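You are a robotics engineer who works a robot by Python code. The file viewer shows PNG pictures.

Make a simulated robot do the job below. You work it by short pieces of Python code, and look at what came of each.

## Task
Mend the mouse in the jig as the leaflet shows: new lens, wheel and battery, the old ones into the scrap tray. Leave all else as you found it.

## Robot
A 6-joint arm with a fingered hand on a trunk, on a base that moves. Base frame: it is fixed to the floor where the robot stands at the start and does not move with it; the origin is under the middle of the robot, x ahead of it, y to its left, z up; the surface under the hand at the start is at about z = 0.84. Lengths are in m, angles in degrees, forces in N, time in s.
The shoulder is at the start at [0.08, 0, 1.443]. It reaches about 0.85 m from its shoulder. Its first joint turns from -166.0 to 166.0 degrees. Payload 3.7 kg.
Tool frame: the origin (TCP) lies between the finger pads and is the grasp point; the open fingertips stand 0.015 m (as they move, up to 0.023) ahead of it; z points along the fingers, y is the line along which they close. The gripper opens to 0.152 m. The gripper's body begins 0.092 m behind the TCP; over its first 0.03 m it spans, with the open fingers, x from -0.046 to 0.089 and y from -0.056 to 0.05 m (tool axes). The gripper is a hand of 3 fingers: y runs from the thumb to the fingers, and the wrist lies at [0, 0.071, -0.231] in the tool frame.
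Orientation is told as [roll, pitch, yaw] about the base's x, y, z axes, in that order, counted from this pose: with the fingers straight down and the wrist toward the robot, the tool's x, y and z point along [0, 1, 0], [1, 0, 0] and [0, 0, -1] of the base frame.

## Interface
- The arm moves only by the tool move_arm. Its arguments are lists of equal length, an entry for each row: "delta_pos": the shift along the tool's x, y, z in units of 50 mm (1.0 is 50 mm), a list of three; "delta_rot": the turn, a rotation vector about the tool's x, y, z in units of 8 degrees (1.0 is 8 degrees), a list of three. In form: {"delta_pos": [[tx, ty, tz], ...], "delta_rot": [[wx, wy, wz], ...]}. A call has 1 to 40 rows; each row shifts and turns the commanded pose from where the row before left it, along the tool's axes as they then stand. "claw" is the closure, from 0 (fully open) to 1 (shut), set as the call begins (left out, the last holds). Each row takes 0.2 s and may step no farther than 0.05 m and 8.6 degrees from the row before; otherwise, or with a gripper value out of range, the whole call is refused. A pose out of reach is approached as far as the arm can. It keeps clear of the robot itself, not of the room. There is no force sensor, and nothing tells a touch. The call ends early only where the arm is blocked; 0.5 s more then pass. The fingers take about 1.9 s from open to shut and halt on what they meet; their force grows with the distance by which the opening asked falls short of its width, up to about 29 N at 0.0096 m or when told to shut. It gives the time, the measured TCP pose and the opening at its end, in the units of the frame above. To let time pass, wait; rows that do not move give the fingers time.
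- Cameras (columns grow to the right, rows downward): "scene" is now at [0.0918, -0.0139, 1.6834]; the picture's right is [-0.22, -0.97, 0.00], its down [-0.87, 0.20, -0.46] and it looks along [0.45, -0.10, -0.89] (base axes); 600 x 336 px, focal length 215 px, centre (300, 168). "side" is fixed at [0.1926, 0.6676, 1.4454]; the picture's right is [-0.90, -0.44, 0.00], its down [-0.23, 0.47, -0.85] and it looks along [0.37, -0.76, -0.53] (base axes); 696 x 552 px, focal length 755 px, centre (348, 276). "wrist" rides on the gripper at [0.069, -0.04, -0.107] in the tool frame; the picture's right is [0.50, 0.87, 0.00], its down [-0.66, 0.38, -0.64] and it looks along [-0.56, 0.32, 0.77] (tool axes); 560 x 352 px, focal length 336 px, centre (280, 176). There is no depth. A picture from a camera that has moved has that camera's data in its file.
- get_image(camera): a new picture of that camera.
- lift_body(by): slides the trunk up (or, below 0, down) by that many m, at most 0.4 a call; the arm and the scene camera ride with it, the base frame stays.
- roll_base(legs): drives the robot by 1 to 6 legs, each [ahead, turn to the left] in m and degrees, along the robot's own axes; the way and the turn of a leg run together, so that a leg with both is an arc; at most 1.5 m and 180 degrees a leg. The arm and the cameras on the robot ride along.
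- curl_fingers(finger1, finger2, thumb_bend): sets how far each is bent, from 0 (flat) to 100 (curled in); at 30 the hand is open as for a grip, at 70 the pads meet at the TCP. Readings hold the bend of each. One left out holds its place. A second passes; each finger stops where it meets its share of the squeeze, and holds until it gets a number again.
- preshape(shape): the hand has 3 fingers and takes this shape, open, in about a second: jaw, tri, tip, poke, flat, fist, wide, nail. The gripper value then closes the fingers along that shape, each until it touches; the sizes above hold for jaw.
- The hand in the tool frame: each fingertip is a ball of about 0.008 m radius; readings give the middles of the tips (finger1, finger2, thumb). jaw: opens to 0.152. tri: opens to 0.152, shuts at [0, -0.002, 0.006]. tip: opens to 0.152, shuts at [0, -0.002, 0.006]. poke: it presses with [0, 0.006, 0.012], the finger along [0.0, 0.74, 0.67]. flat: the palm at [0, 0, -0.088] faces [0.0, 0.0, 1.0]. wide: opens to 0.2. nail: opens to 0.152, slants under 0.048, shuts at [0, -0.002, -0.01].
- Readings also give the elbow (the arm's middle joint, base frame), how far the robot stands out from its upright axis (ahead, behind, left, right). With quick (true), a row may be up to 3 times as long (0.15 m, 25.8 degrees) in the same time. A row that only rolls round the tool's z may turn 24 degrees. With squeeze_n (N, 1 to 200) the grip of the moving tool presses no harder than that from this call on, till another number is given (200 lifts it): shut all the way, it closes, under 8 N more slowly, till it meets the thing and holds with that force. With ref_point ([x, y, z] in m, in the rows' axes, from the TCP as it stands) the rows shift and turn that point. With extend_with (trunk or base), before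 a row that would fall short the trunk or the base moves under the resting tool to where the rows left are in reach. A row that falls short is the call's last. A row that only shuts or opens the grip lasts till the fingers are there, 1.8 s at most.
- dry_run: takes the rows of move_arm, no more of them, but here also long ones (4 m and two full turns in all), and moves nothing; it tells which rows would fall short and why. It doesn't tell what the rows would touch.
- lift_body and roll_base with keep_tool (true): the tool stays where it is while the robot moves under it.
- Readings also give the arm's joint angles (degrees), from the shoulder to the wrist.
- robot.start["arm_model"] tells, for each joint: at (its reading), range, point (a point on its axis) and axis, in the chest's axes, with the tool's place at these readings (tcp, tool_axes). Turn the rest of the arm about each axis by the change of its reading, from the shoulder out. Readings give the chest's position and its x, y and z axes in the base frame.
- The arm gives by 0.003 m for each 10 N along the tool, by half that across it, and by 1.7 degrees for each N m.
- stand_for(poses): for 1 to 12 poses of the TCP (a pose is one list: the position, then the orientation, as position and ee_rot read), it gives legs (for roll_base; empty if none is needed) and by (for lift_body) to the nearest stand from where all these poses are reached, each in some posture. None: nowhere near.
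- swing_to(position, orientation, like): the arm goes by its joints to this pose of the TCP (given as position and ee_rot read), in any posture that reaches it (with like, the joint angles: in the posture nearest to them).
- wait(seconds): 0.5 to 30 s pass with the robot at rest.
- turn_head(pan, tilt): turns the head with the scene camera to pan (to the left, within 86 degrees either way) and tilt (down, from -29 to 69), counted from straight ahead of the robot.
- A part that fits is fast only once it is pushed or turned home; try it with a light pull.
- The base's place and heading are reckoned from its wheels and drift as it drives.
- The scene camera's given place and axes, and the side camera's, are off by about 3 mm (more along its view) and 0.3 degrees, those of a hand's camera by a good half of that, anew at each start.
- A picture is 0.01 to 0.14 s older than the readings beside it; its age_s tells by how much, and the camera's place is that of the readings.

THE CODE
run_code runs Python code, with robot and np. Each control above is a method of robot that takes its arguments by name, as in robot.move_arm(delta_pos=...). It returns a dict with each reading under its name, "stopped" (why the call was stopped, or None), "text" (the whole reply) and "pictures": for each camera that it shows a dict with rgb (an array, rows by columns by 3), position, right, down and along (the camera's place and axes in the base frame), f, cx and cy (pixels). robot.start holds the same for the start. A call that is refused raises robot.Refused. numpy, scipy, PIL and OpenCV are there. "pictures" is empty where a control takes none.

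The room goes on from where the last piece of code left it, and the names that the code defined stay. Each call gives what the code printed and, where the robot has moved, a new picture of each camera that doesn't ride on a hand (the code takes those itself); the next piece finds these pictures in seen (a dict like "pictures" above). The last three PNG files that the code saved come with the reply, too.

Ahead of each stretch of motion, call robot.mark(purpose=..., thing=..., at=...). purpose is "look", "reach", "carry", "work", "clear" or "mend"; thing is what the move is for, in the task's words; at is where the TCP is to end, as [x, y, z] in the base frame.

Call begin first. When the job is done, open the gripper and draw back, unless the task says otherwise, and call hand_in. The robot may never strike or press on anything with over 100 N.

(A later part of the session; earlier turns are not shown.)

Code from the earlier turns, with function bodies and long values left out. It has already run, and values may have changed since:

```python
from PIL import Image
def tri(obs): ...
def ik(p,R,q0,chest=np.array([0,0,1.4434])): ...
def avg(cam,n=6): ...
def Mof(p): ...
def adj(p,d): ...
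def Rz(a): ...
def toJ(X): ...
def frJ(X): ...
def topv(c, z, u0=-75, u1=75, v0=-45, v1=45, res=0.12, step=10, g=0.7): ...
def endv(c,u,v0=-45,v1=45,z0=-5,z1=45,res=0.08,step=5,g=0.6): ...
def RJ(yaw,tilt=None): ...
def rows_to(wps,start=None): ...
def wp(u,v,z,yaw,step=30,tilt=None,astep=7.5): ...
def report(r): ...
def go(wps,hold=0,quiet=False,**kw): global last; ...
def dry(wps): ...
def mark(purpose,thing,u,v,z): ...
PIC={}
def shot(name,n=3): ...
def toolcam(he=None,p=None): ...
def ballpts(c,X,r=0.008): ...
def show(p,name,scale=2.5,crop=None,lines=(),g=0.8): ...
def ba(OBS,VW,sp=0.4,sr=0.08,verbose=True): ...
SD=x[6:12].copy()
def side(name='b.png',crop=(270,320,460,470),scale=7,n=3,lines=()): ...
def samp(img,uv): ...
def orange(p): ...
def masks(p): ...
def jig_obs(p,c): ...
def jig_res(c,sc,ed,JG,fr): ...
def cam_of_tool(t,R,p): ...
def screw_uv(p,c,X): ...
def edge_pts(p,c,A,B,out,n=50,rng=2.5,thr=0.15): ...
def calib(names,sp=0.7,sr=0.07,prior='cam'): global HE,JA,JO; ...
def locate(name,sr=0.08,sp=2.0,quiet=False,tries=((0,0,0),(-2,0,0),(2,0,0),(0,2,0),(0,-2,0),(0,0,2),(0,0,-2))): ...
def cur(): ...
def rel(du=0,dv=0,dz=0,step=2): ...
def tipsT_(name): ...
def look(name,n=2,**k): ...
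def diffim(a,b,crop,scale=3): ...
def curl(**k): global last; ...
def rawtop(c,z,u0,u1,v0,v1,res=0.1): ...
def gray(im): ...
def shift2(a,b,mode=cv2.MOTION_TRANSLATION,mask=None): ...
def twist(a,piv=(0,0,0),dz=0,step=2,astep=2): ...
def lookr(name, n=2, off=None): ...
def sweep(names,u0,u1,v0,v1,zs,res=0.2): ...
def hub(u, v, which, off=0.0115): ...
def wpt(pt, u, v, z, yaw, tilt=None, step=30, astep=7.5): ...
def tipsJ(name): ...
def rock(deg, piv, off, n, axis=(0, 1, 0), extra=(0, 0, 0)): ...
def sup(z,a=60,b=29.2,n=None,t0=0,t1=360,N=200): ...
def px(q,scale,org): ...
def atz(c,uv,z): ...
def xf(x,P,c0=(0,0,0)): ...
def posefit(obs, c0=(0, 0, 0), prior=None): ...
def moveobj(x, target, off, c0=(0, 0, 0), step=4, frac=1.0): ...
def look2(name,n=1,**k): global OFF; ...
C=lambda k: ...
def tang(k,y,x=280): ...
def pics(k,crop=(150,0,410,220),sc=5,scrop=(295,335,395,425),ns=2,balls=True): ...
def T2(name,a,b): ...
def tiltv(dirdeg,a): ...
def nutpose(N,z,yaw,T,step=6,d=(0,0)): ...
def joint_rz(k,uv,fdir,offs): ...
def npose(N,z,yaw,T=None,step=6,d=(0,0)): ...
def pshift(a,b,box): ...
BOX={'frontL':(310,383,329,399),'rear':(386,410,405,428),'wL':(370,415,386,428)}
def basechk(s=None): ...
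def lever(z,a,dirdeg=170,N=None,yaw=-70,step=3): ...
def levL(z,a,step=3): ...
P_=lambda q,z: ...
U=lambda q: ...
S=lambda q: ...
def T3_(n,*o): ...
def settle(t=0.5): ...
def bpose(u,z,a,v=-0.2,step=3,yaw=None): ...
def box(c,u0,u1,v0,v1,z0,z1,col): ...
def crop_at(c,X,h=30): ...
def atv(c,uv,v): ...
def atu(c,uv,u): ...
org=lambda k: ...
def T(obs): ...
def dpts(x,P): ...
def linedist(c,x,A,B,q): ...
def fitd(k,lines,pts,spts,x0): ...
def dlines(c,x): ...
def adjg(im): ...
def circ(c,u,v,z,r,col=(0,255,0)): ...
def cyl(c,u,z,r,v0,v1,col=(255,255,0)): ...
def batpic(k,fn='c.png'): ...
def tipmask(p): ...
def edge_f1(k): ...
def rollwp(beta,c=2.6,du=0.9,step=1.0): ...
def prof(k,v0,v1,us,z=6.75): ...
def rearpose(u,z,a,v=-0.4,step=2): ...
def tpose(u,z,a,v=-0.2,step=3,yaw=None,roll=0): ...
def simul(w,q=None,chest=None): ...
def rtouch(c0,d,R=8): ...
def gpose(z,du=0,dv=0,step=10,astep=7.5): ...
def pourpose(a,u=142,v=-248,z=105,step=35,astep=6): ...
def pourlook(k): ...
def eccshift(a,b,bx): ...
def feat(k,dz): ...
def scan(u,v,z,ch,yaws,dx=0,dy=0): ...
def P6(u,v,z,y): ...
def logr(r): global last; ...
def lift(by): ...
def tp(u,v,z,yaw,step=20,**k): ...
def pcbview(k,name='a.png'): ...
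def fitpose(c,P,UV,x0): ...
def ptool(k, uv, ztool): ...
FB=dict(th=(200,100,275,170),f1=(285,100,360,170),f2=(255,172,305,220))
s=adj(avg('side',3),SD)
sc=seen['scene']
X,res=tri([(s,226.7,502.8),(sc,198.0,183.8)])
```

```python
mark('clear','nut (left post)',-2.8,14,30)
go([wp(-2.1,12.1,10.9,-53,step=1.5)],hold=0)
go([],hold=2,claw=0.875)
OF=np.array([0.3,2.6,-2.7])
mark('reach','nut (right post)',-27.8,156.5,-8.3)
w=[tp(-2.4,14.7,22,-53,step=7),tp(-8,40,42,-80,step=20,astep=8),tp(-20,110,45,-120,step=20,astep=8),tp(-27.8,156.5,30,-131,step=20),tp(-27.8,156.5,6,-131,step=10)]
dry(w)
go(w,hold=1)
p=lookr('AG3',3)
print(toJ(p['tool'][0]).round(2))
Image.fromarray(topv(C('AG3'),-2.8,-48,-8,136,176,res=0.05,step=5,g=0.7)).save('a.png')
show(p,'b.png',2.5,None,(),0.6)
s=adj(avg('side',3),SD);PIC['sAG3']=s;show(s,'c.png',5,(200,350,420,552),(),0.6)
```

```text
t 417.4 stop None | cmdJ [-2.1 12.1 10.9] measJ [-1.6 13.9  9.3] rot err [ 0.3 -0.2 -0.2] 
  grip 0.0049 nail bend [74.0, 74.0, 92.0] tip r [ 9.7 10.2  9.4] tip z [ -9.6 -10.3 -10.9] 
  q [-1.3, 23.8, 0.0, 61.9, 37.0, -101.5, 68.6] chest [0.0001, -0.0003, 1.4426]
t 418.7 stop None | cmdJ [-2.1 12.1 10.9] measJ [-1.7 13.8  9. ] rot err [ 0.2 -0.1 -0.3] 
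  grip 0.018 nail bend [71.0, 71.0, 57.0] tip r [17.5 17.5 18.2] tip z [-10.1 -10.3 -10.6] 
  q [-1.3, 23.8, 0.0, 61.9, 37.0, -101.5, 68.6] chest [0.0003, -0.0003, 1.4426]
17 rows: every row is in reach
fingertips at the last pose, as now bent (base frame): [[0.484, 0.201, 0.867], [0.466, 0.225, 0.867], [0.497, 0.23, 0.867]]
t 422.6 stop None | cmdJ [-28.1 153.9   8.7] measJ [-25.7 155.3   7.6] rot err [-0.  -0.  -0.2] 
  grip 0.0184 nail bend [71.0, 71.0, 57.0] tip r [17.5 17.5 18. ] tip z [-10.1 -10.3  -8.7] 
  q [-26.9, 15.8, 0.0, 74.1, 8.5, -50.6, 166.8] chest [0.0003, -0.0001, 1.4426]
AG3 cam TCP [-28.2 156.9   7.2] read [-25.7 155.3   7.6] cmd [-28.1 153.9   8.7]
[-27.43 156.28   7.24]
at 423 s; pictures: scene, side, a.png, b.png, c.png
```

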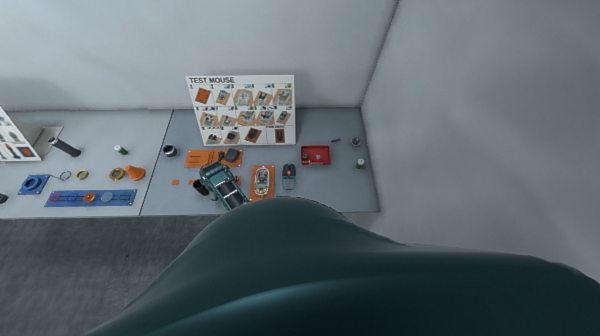

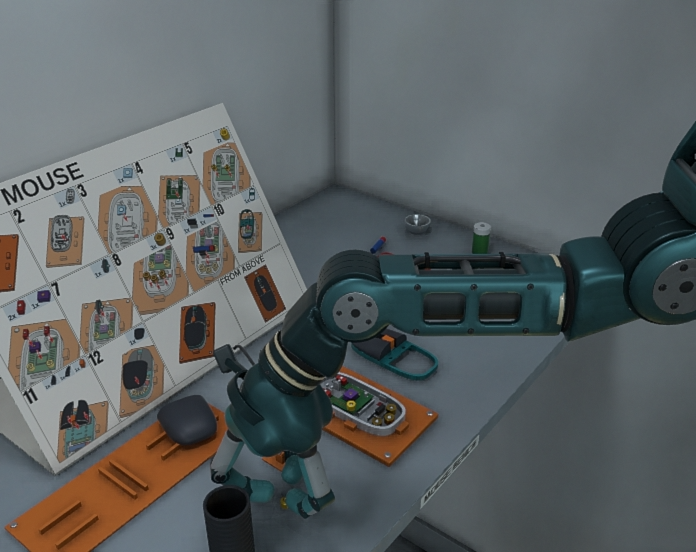

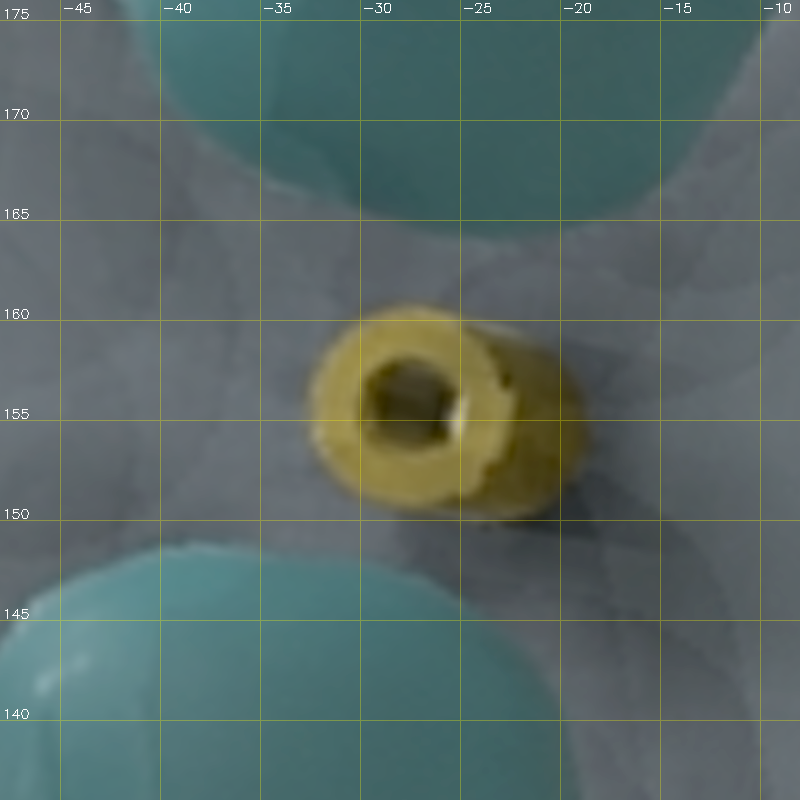

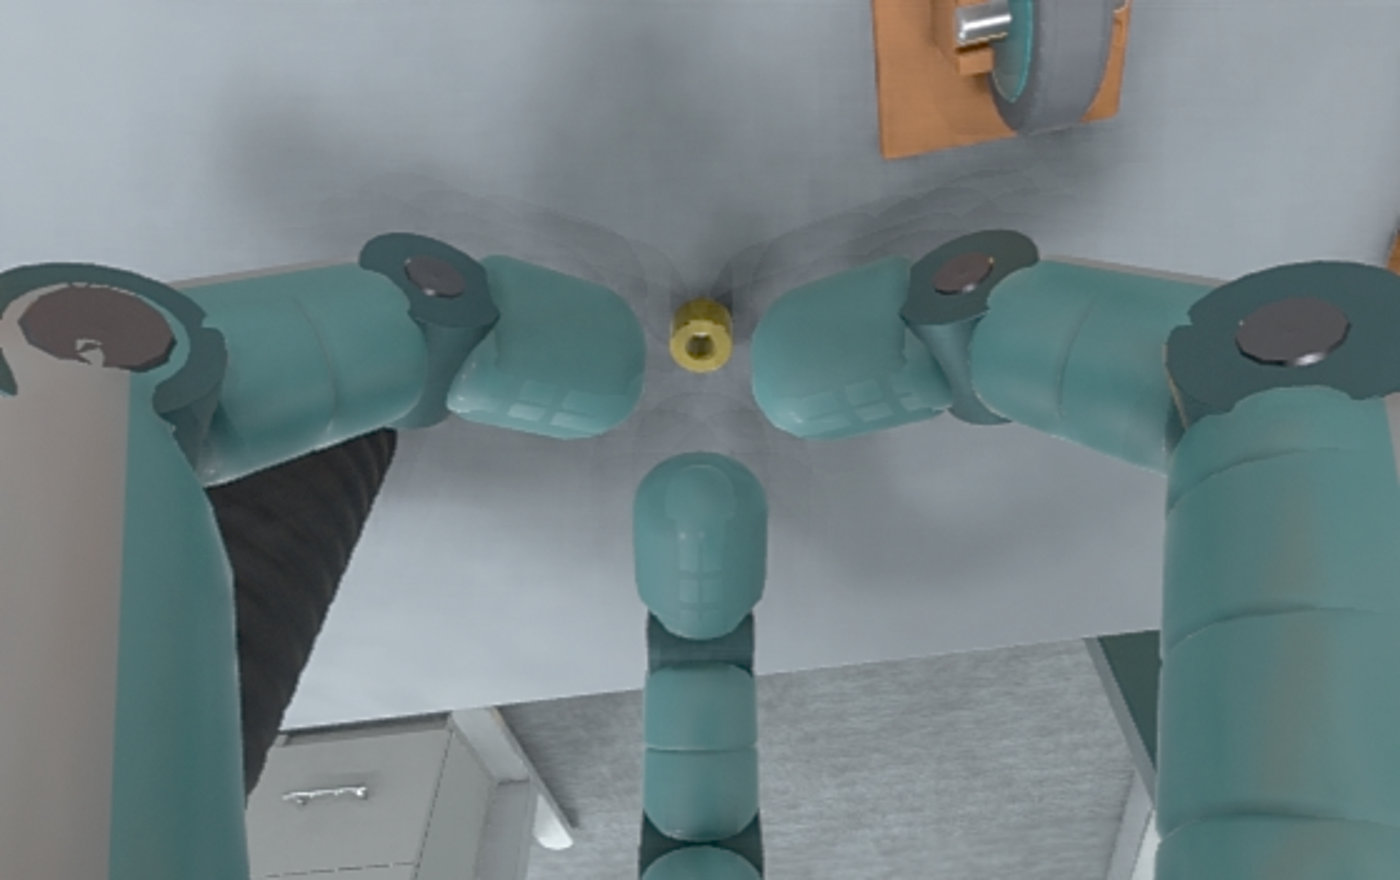

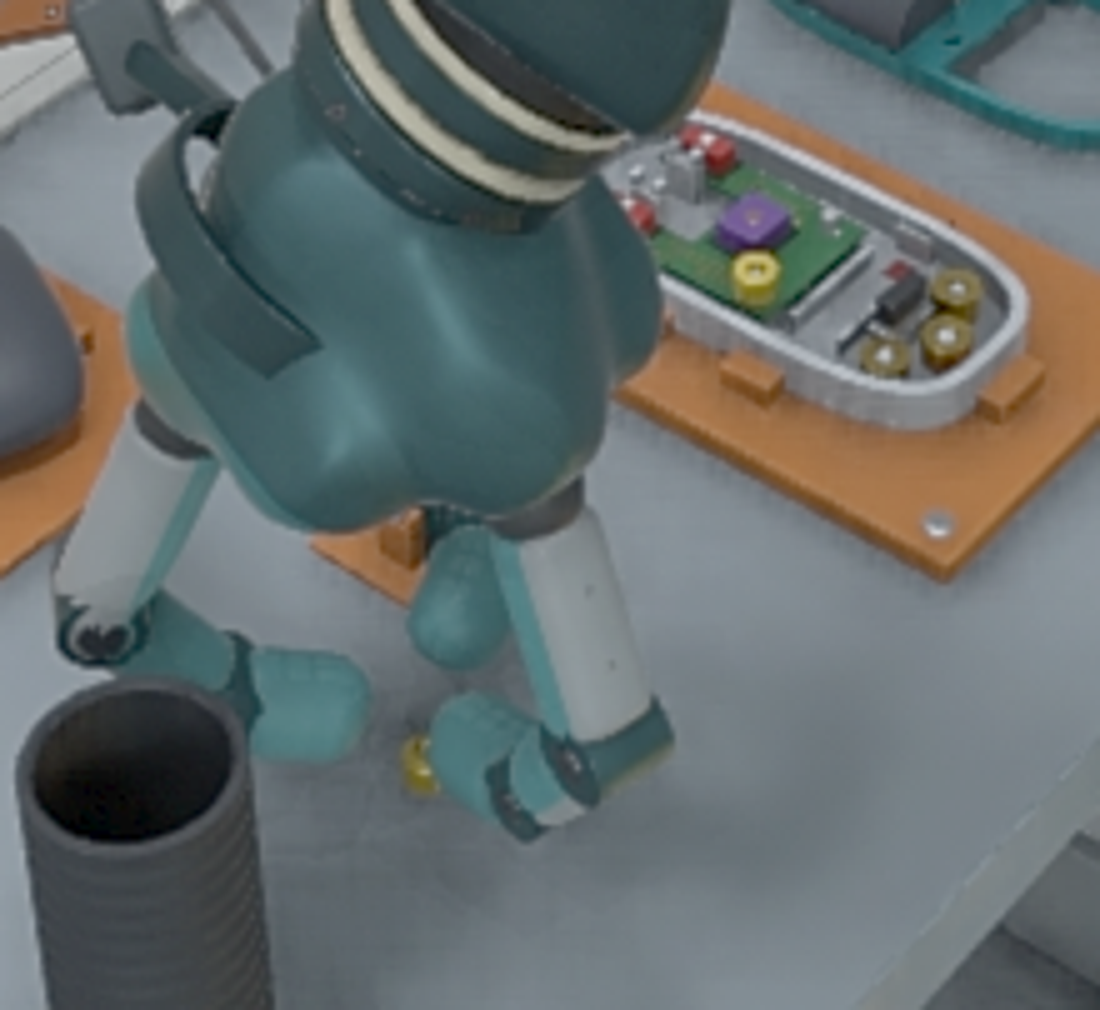

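```python
go([wp(-28.1,153.4,-1,-131,step=5),wp(-28.1,153.4,-6.3,-131,step=2.7)],hold=1)
p=lookr('AG4',2)
Image.fromarray(np.hstack([show(PIC[k],None,7,(235,110,325,210),(),0.6) for k in ['AG4','AF4']])).save('a.png')
show(p,'b.png',2.5,None,(),0.6)
```

```text
t 423.6 stop None | cmdJ [-28.1 153.4  -6.3] measJ [-26.7 156.2  -8.5] rot err [-0.  -0.  -0.2] 
  grip 0.0184 nail bend [71.0, 71.0, 57.0] tip r [17.5 17.5 18. ] tip z [-10.1 -10.3  -8.7] 
  q [-26.9, 16.3, 0.0, 69.9, 9.0, -46.9, 166.1] chest [0.0002, -0.0002, 1.4426]
AG4 cam TCP [-27.5 158.1  -9. ] read [-26.7 156.2  -8.5] cmd [-28.1 153.4  -6.3]
at 424 s; pictures: scene, side, a.png, b.png
```

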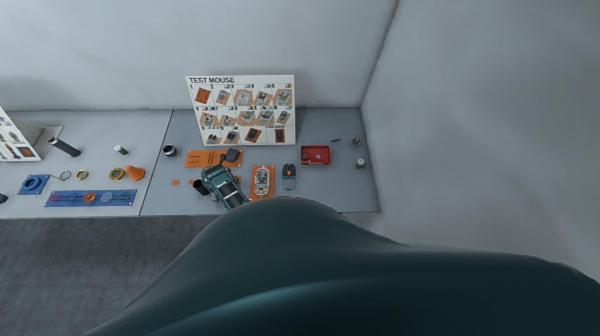

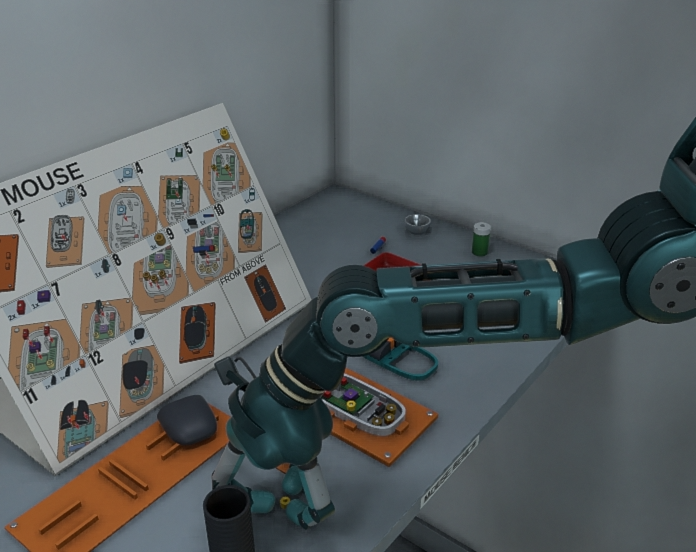

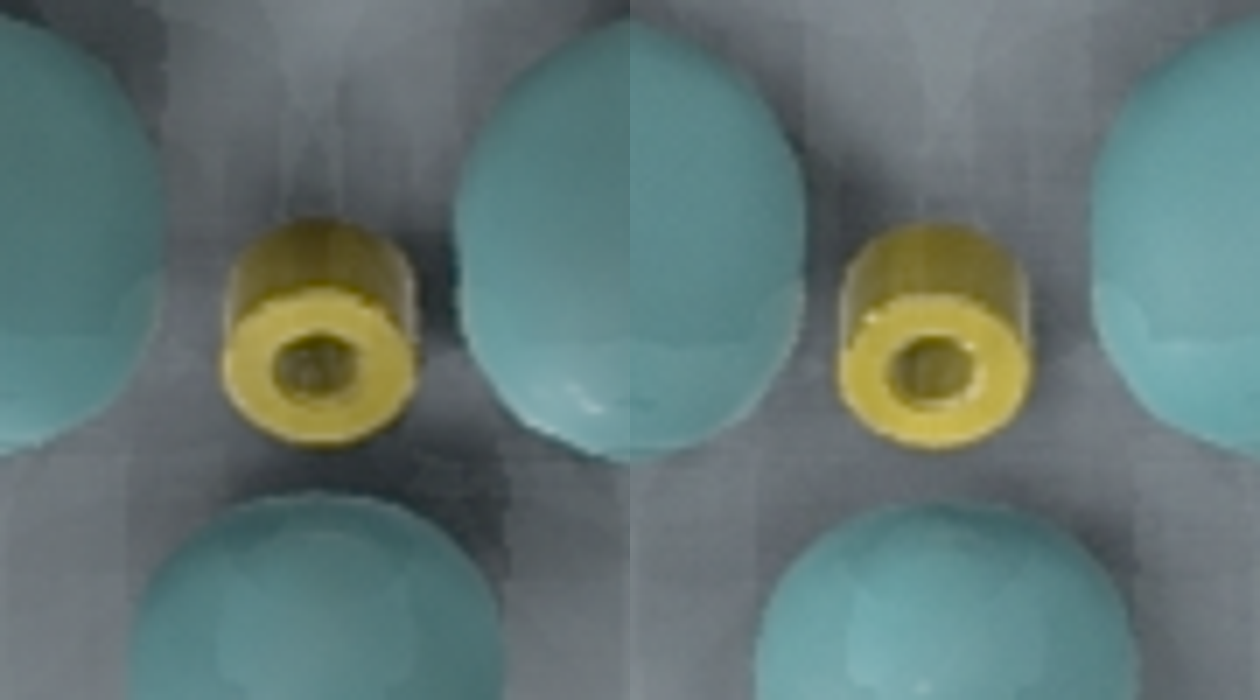

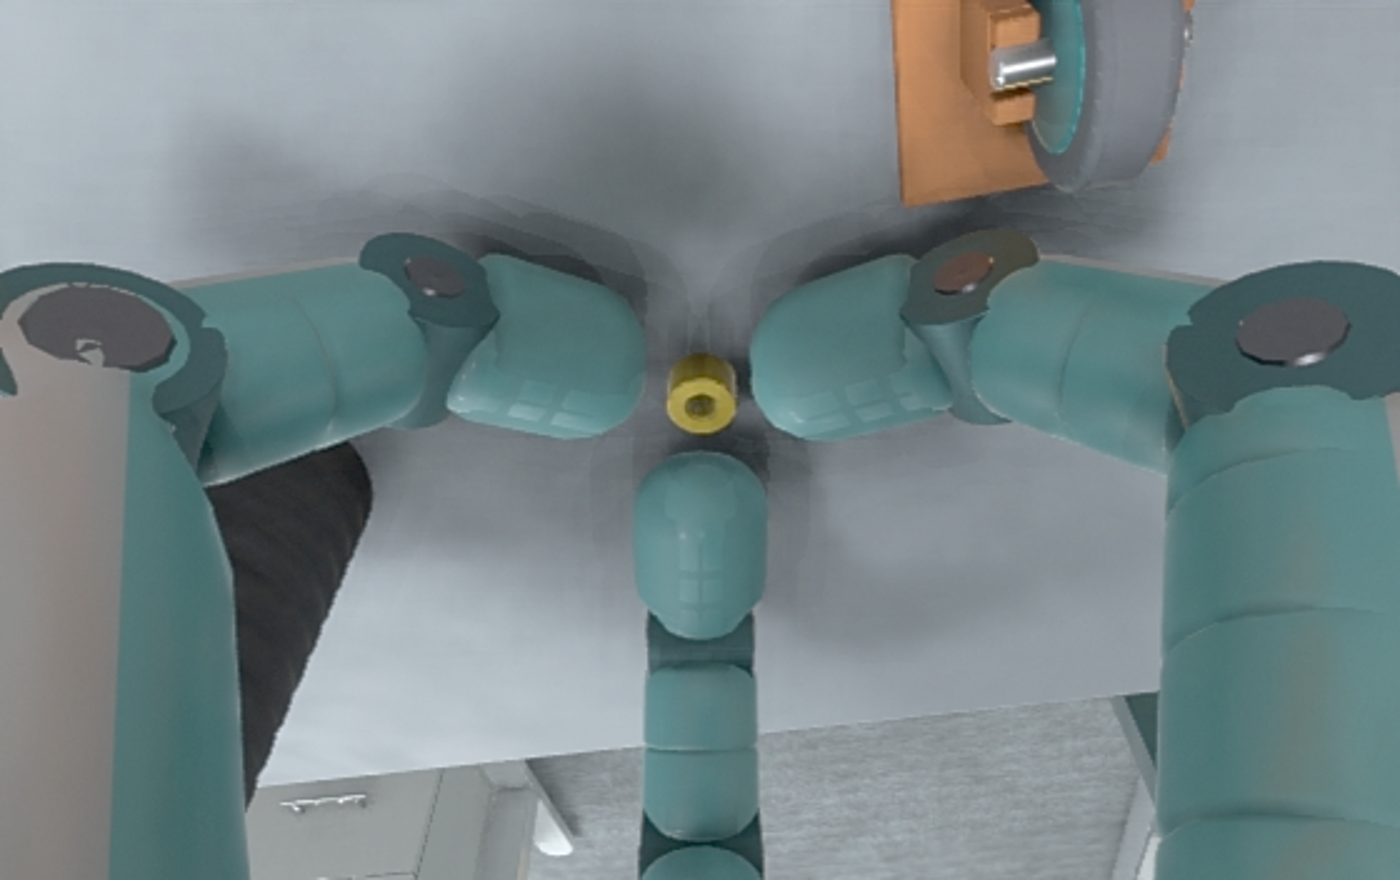

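```python
go([],hold=1,claw=1.0,squeeze_n=4)
lookr('AG5',1)
mark('carry','nut (right post)',-2.6,-14.2,8.5)
go([wp(-28.1,153.4,1,-131,step=3.7)],hold=0)
lookr('AG6',2)
Image.fromarray(np.hstack([show(PIC[k],None,10,(260,120,300,185),(),0.5) for k in ['AG5','AG6','AF6']])).save('a.png')
OF=np.array([0.3,2.0,-2.7])
WN=[tp(-27.8,154,34,-131,step=12),tp(-20,105,40,-122,step=25,astep=8),tp(-4,-2,36,-73,step=20,astep=8),tp(-2.6,-14.2,31,-70,step=8)]
dry(WN)
```

```text
t 424.7 stop None | cmdJ [-28.1 153.4  -6.3] measJ [-26.5 155.8  -8.1] rot err [ 0.1 -0.1 -0.2] 
  grip 0.0044 nail bend [74.0, 74.0, 90.0] tip r [11.8  9.7  9.7] tip z [-9.7 -9.9 -9.8] 
  q [-26.9, 16.2, 0.0, 70.1, 8.9, -47.0, 166.2] chest [0.0001, -0.0002, 1.4426]
AG5 cam TCP [-27.9 155.9  -7.7] read [-26.5 155.8  -8.1] cmd [-28.1 153.4  -6.3]
t 425.5 stop None | cmdJ [-28.1 153.4   1. ] measJ [-27.5 156.5  -2.3] rot err [ 0.1 -0.1 -0.2] 
  grip 0.0045 nail bend [74.0, 74.0, 90.0] tip r [11.8  9.7  9.7] tip z [-9.7 -9.9 -9.8] 
  q [-26.9, 16.0, 0.0, 71.8, 8.7, -48.5, 166.5] chest [0.0001, -0.0003, 1.4426]
AG6 cam TCP [-27.2 157.8  -2.2] read [-27.5 156.5  -2.3] cmd [-28.1 153.4   1. ]
14 rows: every row is in reach
fingertips at the last pose, as now bent (base frame): [[0.483, 0.042, 0.891], [0.464, 0.041, 0.891], [0.471, 0.057, 0.891]]
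at 426 s; pictures: scene, side, a.png
```

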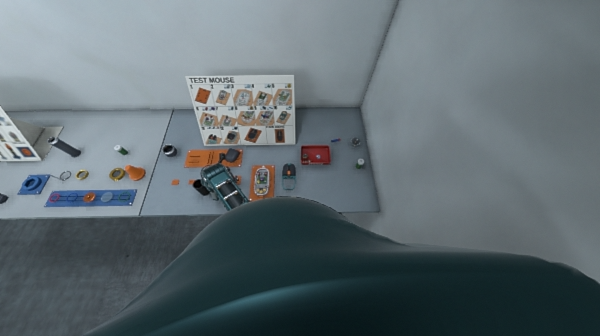

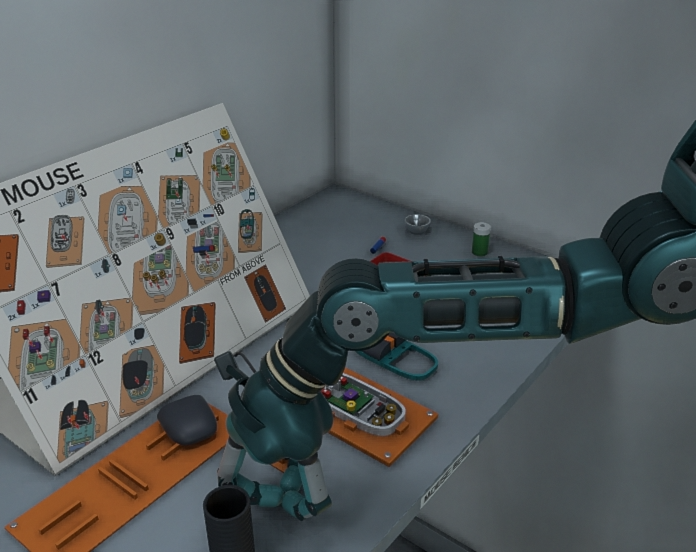

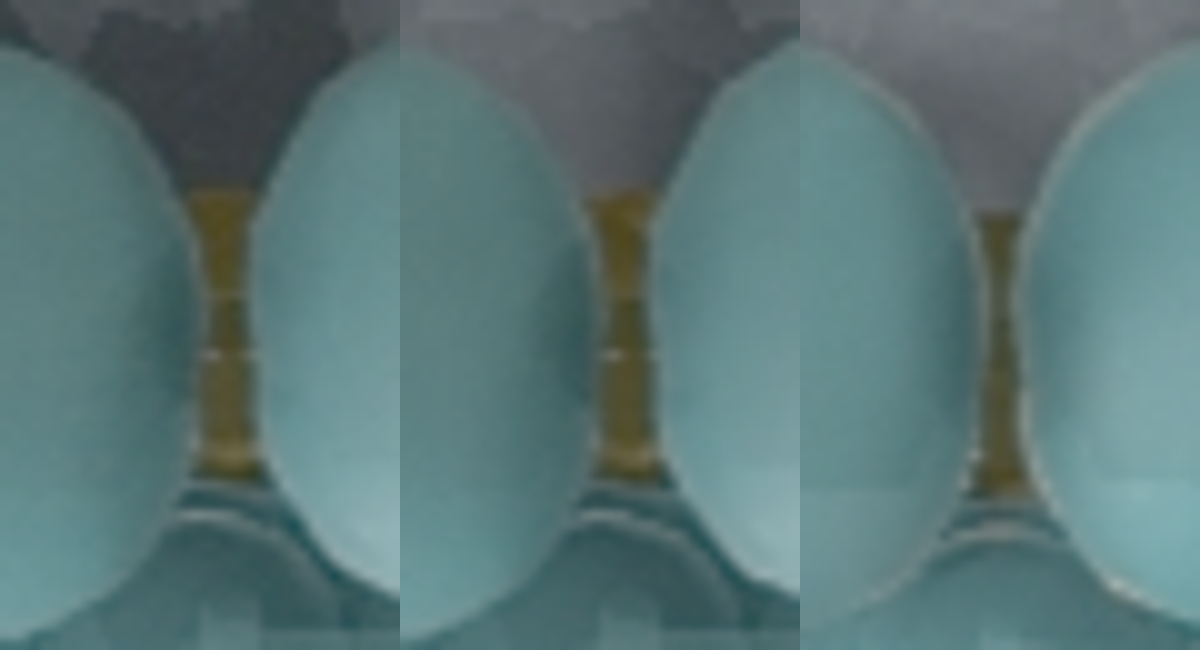

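```python
NO=ptool('AG6',(282.5,160.3),-5.3);print(NO)
go(WN,hold=1)
p=look2('AG7',3)
Image.fromarray(np.hstack([topv(C('AG7'),z,-22,18,-30,10,res=0.05,step=5,g=0.6) for z in (12.6,7.3)])).save('a.png')
Image.fromarray(np.hstack([show(PIC[k],None,10,(260,110,300,185),(),0.5) for k in ['AG6','AG7']])).save('b.png')
t,R=p['tool'];print('nut at',toJ(t+R@NO*1e-3))
```

```text
[ 1.5208  0.7288 -5.3   ]
t 428.8 stop None | cmdJ [ -2.9 -16.2  33.7] measJ [ -1.8 -12.7  30.6] rot err [ 0.1 -0.3 -0.4] 
  grip 0.0041 nail bend [74.0, 74.0, 90.0] tip r [11.8  9.7  9.7] tip z [-9.7 -9.9 -9.8] 
  q [3.3, 17.8, 0.0, 76.1, 39.9, -100.1, 83.7] chest [0.0003, -0.0005, 1.4426]
AG7 cmd [ -2.9 -16.2  33.7] true [ -3.48 -13.71  30.02] true-cmd [-0.58  2.49 -3.68] rot [ 0.01 -0.13 -0.42] n 2 68 rms 0.21
[[8.1, -15.6, 39.7], [-9.9, -21.0, 39.9], [-6.8, -4.6, 39.8]]
[[8.1, -15.6, 39.7], [-9.9, -21.0, 39.9], [-6.8, -4.6, 39.8]]
nut at [ -1.8177 -13.8907  35.3254]
at 429 s; pictures: scene, side, a.png, b.png
```

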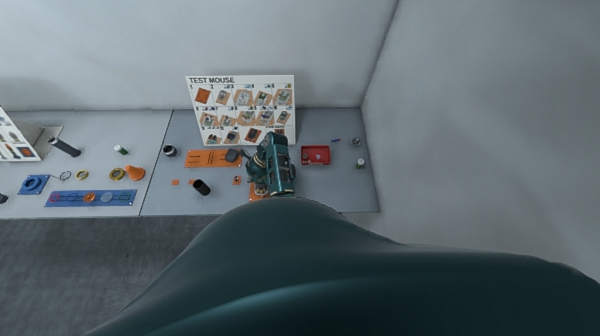

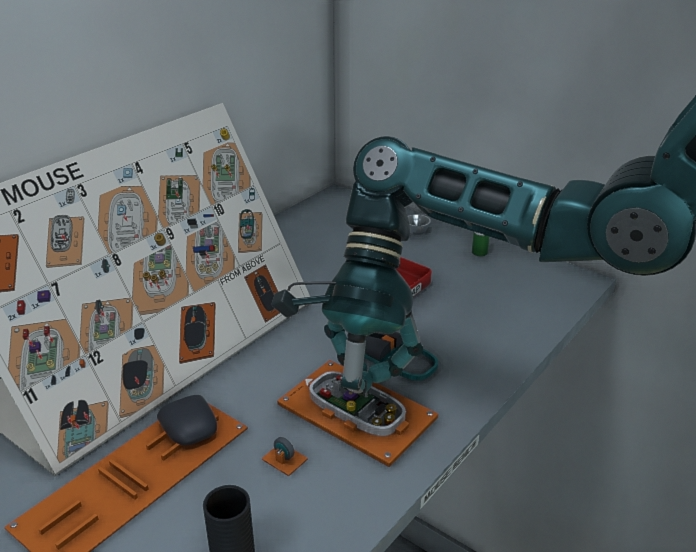

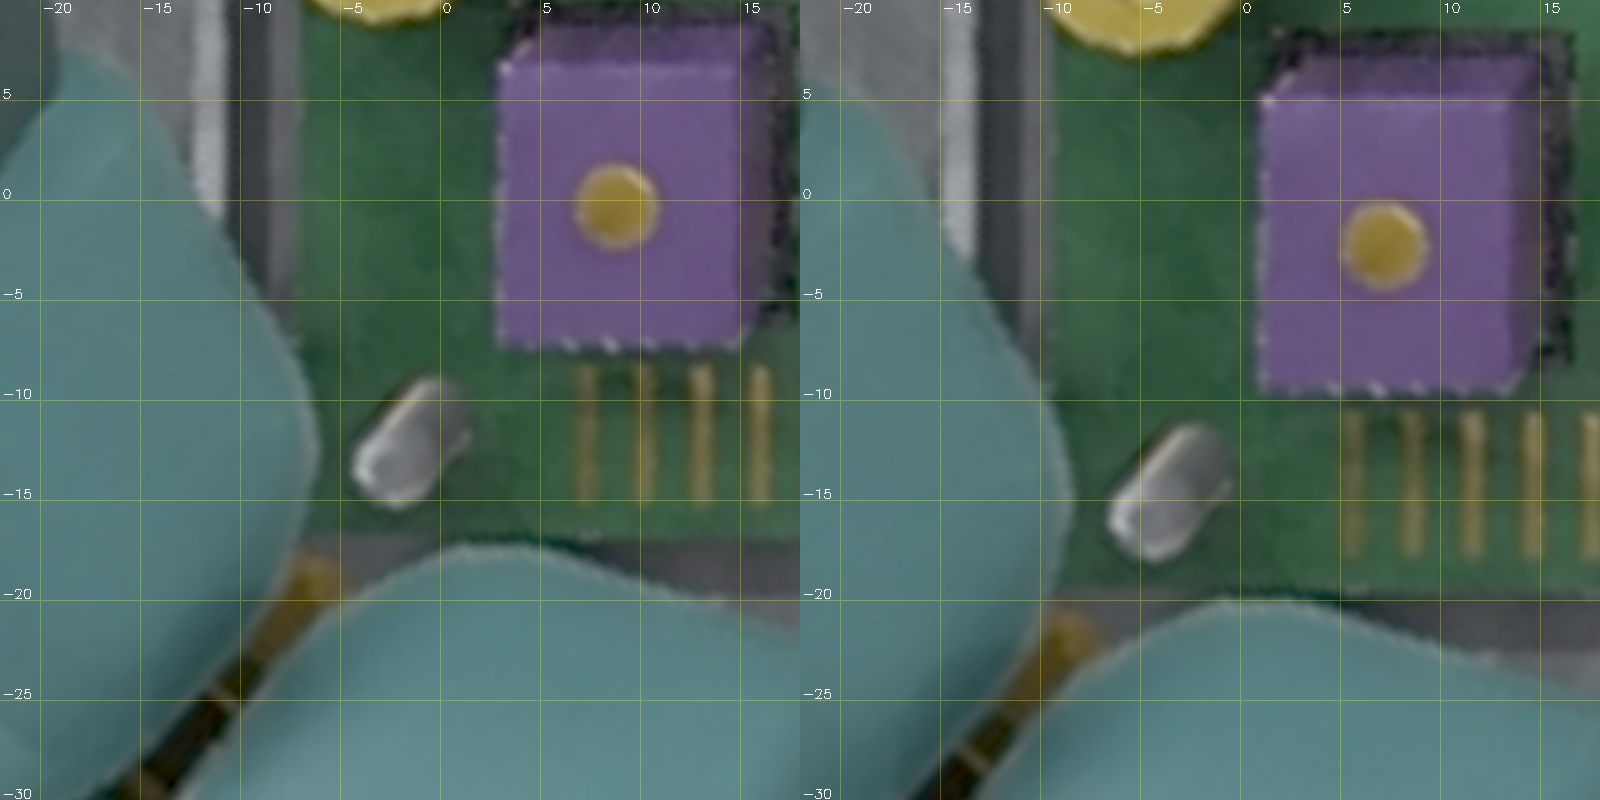

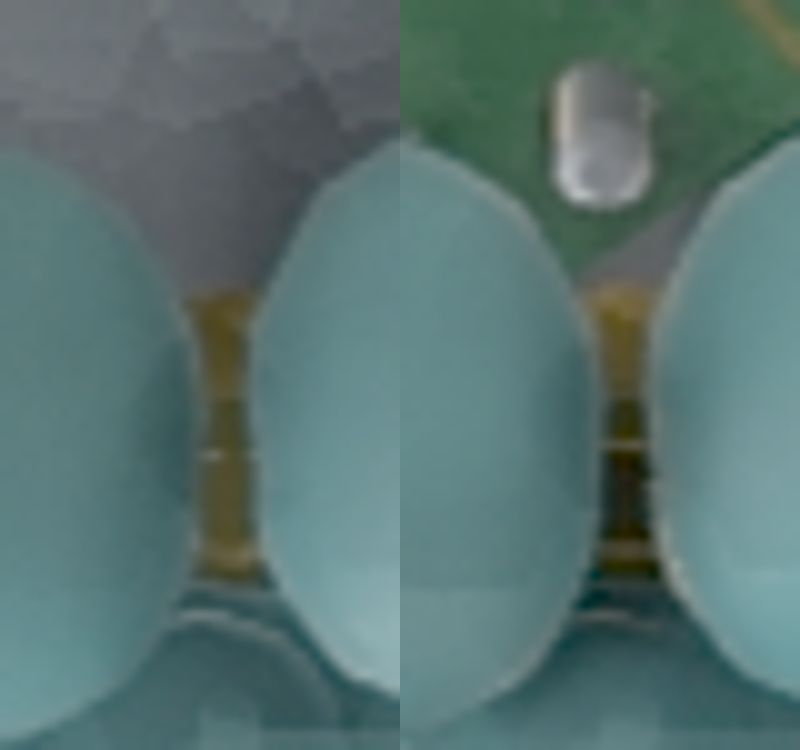

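```python
go([wp(-3.6,-15.9,26,-70,step=8),wp(-3.6,-15.9,18.4,-70,step=4)],hold=1)
p=look2('AG8',3)
t,R=p['tool'];print('nut at',toJ(t+R@NO*1e-3))
Image.fromarray(np.hstack([topv(C(k),7.3,-12,28,-22,18,res=0.06,step=5,g=0.6) for k in ('AG8','AG7')])).save('a.png')
```

```text
t 429.7 stop None | cmdJ [ -3.6 -15.9  18.4] measJ [ -3.3 -12.6  16.4] rot err [ 0.1 -0.2 -0.4] 
  grip 0.0041 nail bend [74.0, 74.0, 90.0] tip r [11.8  9.7  9.7] tip z [-9.7 -9.9 -9.8] 
  q [3.3, 18.0, 0.0, 72.6, 39.5, -97.5, 81.6] chest [0.0002, -0.0003, 1.4426]
AG8 cmd [ -3.6 -15.9  18.4] true [ -4.8  -13.8   14.85] true-cmd [-1.2   2.1  -3.55] rot [-0.   -0.12 -0.42] n 2 72 rms 0.18
[[6.8, -15.7, 24.6], [-11.3, -21.1, 24.7], [-8.1, -4.7, 24.6]]
[[6.8, -15.7, 24.6], [-11.3, -21.1, 24.7], [-8.1, -4.7, 24.6]]
nut at [ -3.1363 -13.9796  20.1521]
at 430 s; pictures: scene, side, a.png
```

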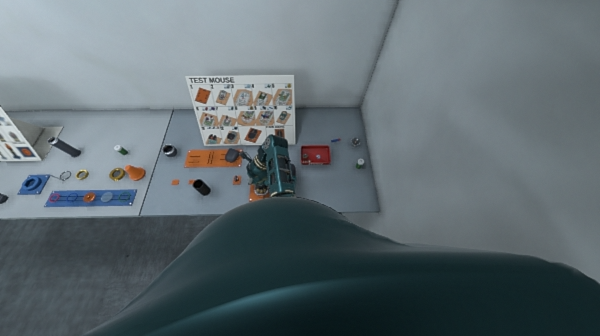

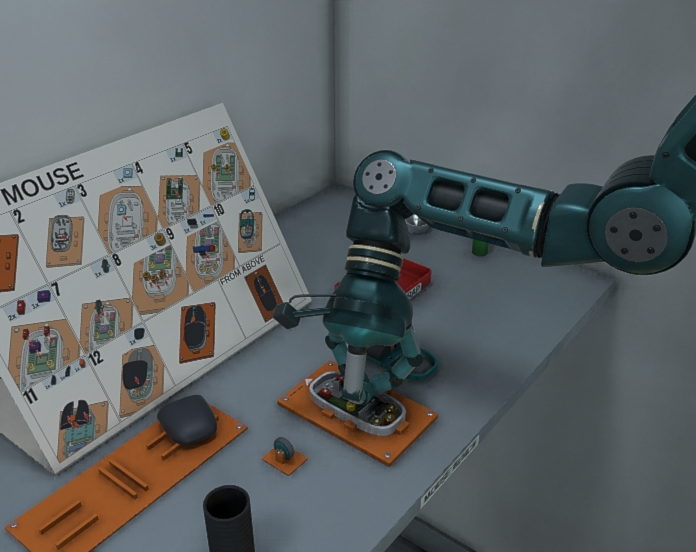

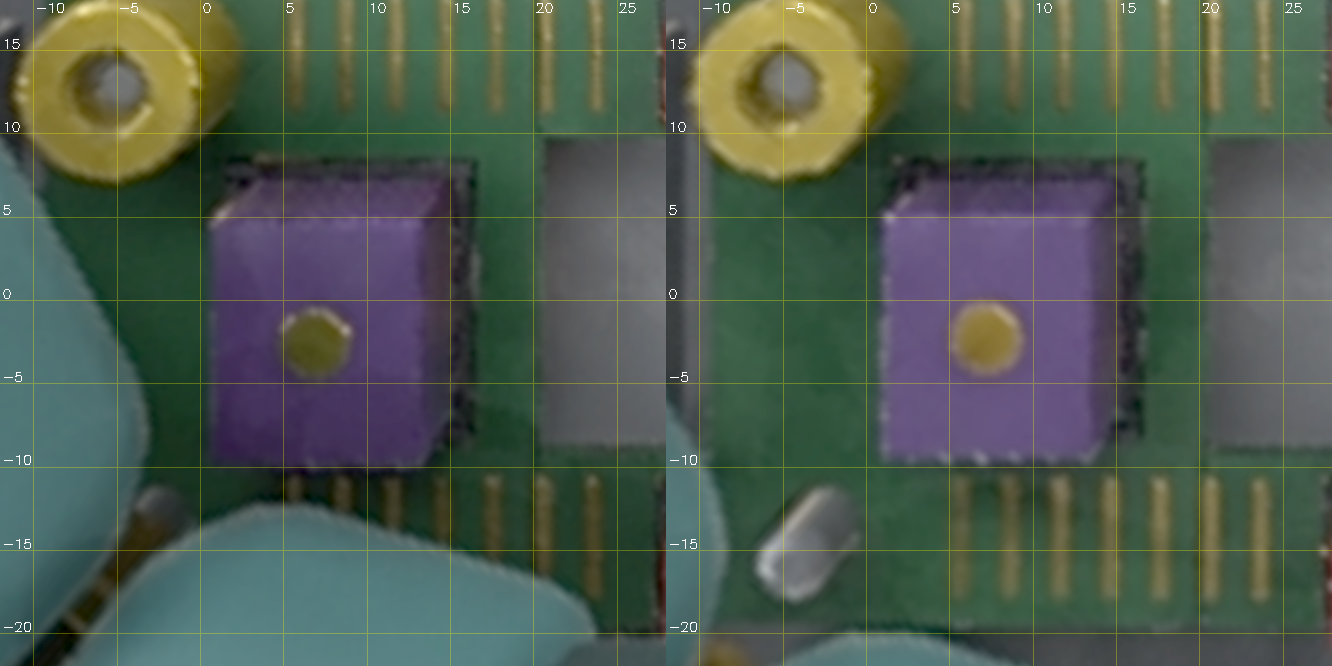

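```python
mark('work','nut (right post)',-4.2,-13.2,8.3)
go([wp(-3.1,-15.1,18.4,-70,step=2),wp(-3.1,-15.1,14.2,-70,step=1.5)],hold=1)
p=look2('AG9',2)
t,R=p['tool'];print('nut at',toJ(t+R@NO*1e-3))
Image.fromarray(np.hstack([show(PIC[k],None,10,(260,120,300,185),(),0.5) for k in ['AG8','AG9']])).save('b.png')
Image.fromarray(np.hstack([topv(C(k),7.3,-12,28,-22,18,res=0.06,step=5,g=0.6) for k in ('AG9','AG8')])).save('a.png')
```

```text
t 431.2 stop None | cmdJ [ -3.1 -15.1  14.2] measJ [ -2.  -11.8  13.1] rot err [ 0.1 -0.4 -0.4] 
  grip 0.0048 nail bend [74.0, 74.0, 90.0] tip r [11.8 10.7  9.7] tip z [ -9.7 -12.2  -9.8] 
  q [3.2, 18.2, 0.0, 71.6, 39.5, -96.7, 81.2] chest [-0.0008, 0.0002, 1.4415]
AG9 cmd [ -3.1 -15.1  14.2] true [ -3.77 -12.75  12.15] true-cmd [-0.67  2.35 -2.05] rot [ 0.02 -0.25 -0.49] n 2 76 rms 0.29
[[7.8, -14.7, 21.9], [-11.3, -20.4, 24.3], [-7.1, -3.6, 21.9]]
[[7.8, -14.7, 21.9], [-11.3, -20.4, 24.3], [-7.1, -3.6, 21.9]]
nut at [ -2.114  -12.9275  17.4537]
at 431 s; pictures: scene, side, b.png, a.png
```

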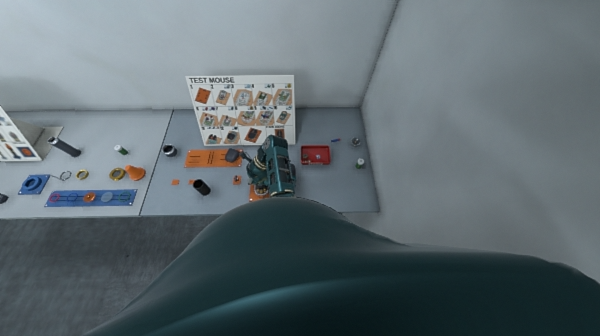

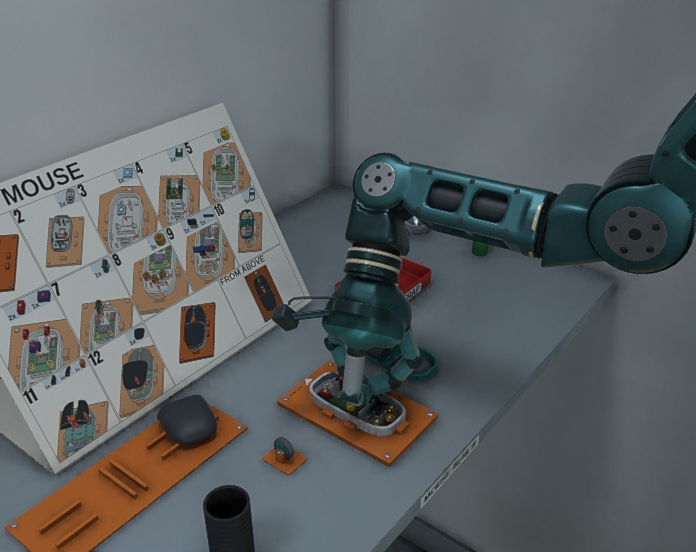

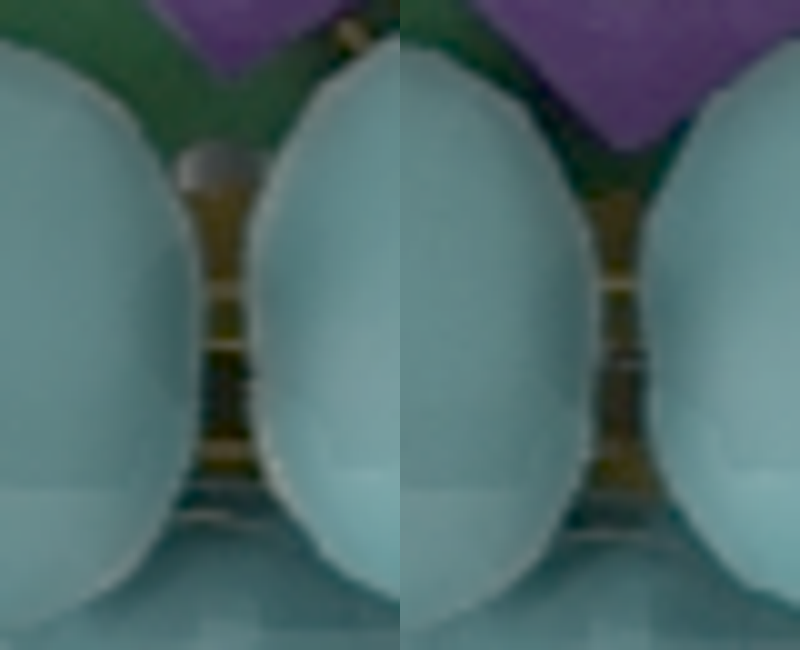

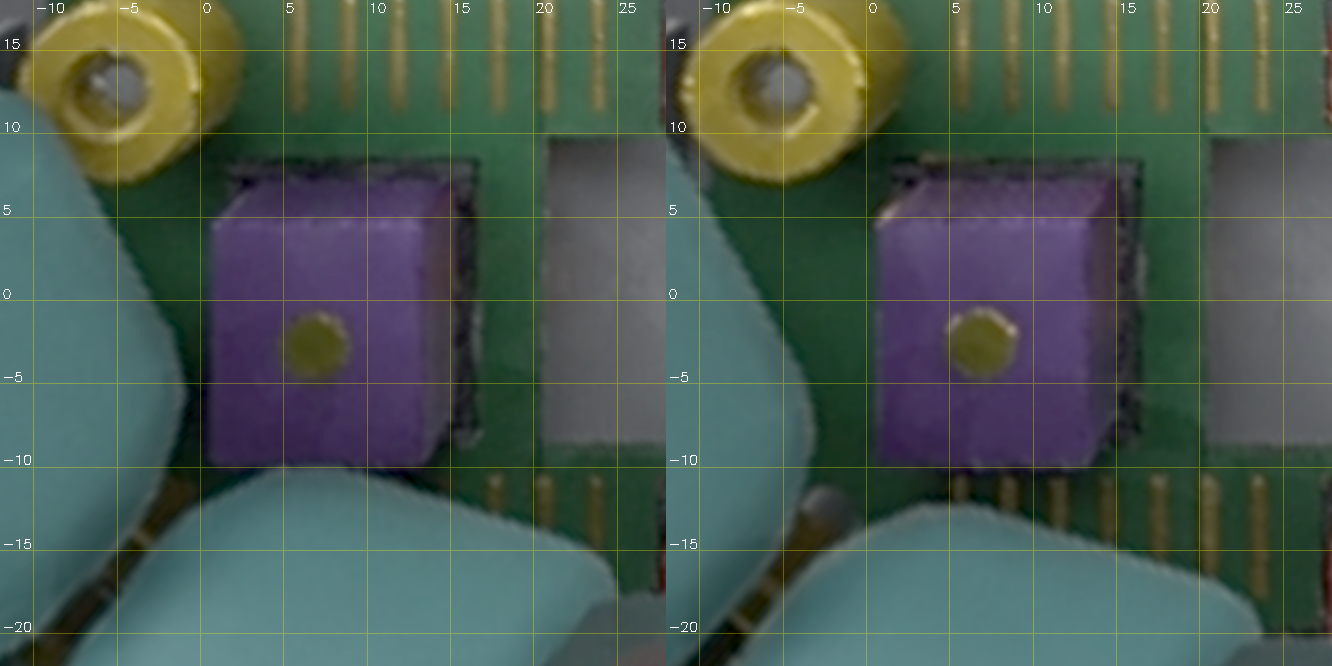

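```python
go([wp(-3.7,-15.8,14.4,-70,step=2),wp(-3.7,-15.8,13.2,-70,step=1.5)],hold=1)
p=look2('AH0',2)
t,R=p['tool'];print('nut at',toJ(t+R@NO*1e-3))
Image.fromarray(np.hstack([show(PIC[k],None,10,(260,120,300,185),(),0.5) for k in ['AG8','AG9','AH0']])).save('b.png')
print(eccshift(PIC['AG8'],PIC['AH0'],FB['f2']),eccshift(PIC['AG8'],PIC['AG9'],FB['f2']))
```

```text
t 432.3 stop None | cmdJ [ -3.7 -15.8  13.2] measJ [ -3.  -14.2  10.9] rot err [ 0.1 -0.3 -0.4] 
  grip 0.0039 nail bend [74.0, 74.0, 90.0] tip r [11.8 10.5  9.7] tip z [-9.7 -9.8 -9.8] 
  q [3.2, 18.1, 0.0, 71.4, 39.5, -96.5, 80.9] chest [-0.0002, -0.0004, 1.4424]
AH0 cmd [ -3.7 -15.8  13.2] true [ -4.48 -13.21  10.15] true-cmd [-0.78  2.59 -3.05] rot [ 0.   -0.17 -0.48] n 2 78 rms 0.24
[[7.1, -15.1, 19.9], [-11.5, -21.0, 19.9], [-7.7, -4.1, 19.9]]
[[7.1, -15.1, 19.9], [-11.5, -21.0, 19.9], [-7.7, -4.1, 19.9]]
nut at [ -2.8179 -13.3871  15.4538]
(-0.7, 0.7) (-0.4, 0.5)
at 432 s; pictures: scene, side, b.png
```

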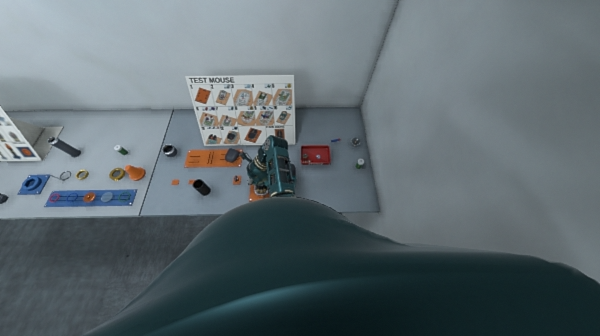

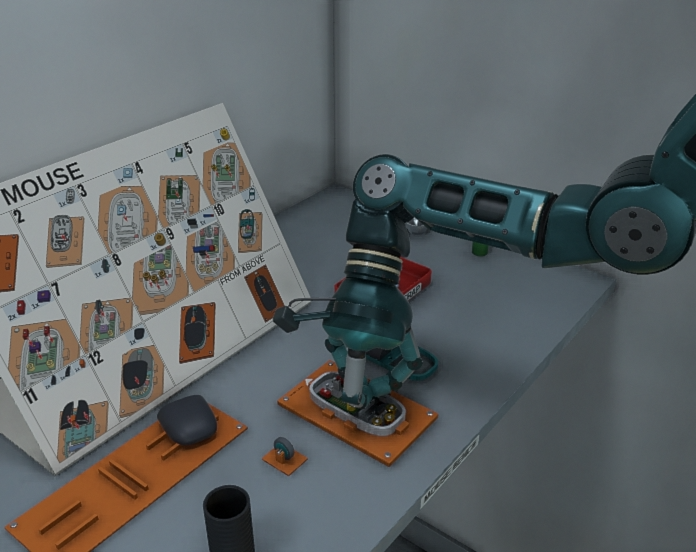

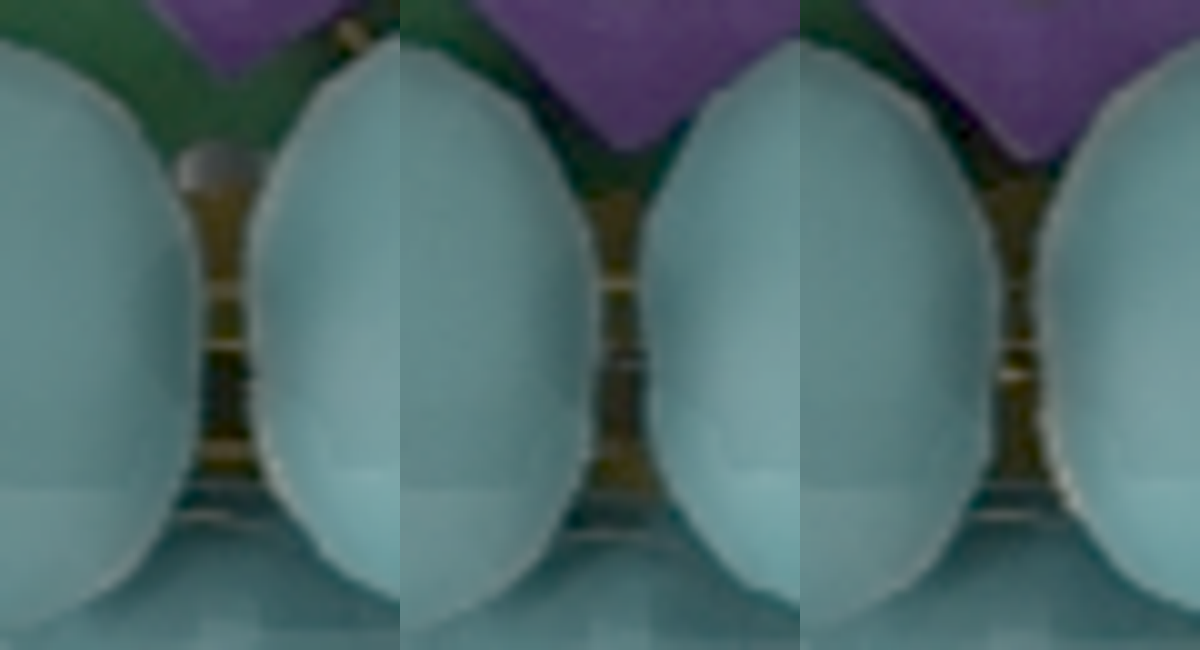

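```python
go([wp(-3.7,-15.8,9.3,-70,step=1.3)],hold=1)
look2('AH1',1);s0=avg('side',3)
go([wp(-3.7,-15.8,14.4,-70,step=1.7)],hold=1)
p=look2('AH2',2)
Image.fromarray(np.hstack([topv(C(k),7.3,-12,28,-22,18,res=0.06,step=5,g=0.6) for k in ('AH1','AH2')])).save('a.png')
Image.fromarray(np.hstack([show(PIC[k],None,10,(260,120,300,185),(),0.5) for k in ['AH0','AH1','AH2']])).save('b.png')
s=avg('side',3);print({k:pshift(s0,s,b) for k,b in BOX.items()})
print('board shift in the wrist picture',eccshift(PIC['AH1'],PIC['AH2'],(262,88,305,130)))
```

```text
t 433.4 stop None | cmdJ [ -3.7 -15.8   9.3] measJ [ -2.8 -13.6   8.5] rot err [ 0.3 -0.3 -0.3] 
  grip 0.0051 nail bend [74.0, 74.0, 91.0] tip r [11.7 10.5  9.7] tip z [-10.8  -9.8  -9.8] 
  q [3.3, 18.3, 0.0, 70.6, 39.5, -96.1, 80.4] chest [-0.0011, -0.0007, 1.4421]
AH1 cmd [ -3.7 -15.8   9.3] true [ -4.26 -13.55   8.17] true-cmd [-0.56  2.25 -1.13] rot [ 0.02 -0.32 -0.39] n 2 79 rms 0.4
[[7.3, -15.1, 19.0], [-11.3, -21.4, 17.9], [-7.6, -4.4, 18.0]]
[[7.3, -15.1, 19.0], [-11.3, -21.4, 17.9], [-7.6, -4.4, 18.0]]
t 434.5 stop None | cmdJ [ -3.7 -15.8  14.4] measJ [ -3.  -14.   11.5] rot err [ 0.1 -0.3 -0.3] 
  grip 0.0043 nail bend [74.0, 74.0, 90.0] tip r [11.5 10.5  9.7] tip z [-10.1  -9.8  -9.8] 
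  q [3.3, 18.1, 0.0, 71.5, 39.5, -96.7, 81.0] chest [0.0, -0.0005, 1.4415]
AH2 cmd [ -3.7 -15.8  14.4] true [ -4.3  -13.68  10.79] true-cmd [-0.6   2.12 -3.61] rot [ 0.   -0.17 -0.47] n 2 76 rms 0.18
[[7.0, -15.9, 20.9], [-11.3, -21.5, 20.6], [-7.6, -4.5, 20.6]]
[[7.0, -15.9, 20.9], [-11.3, -21.5, 20.6], [-7.6, -4.5, 20.6]]
{'frontL': (-0.17, -0.5, 0.98), 'rear': (0.33, -0.83, 0.96), 'wL': (0.17, -0.17, 0.95)}
board shift in the wrist picture (-0.6, -1.7)
at 435 s; pictures: scene, side, a.png, b.png
```

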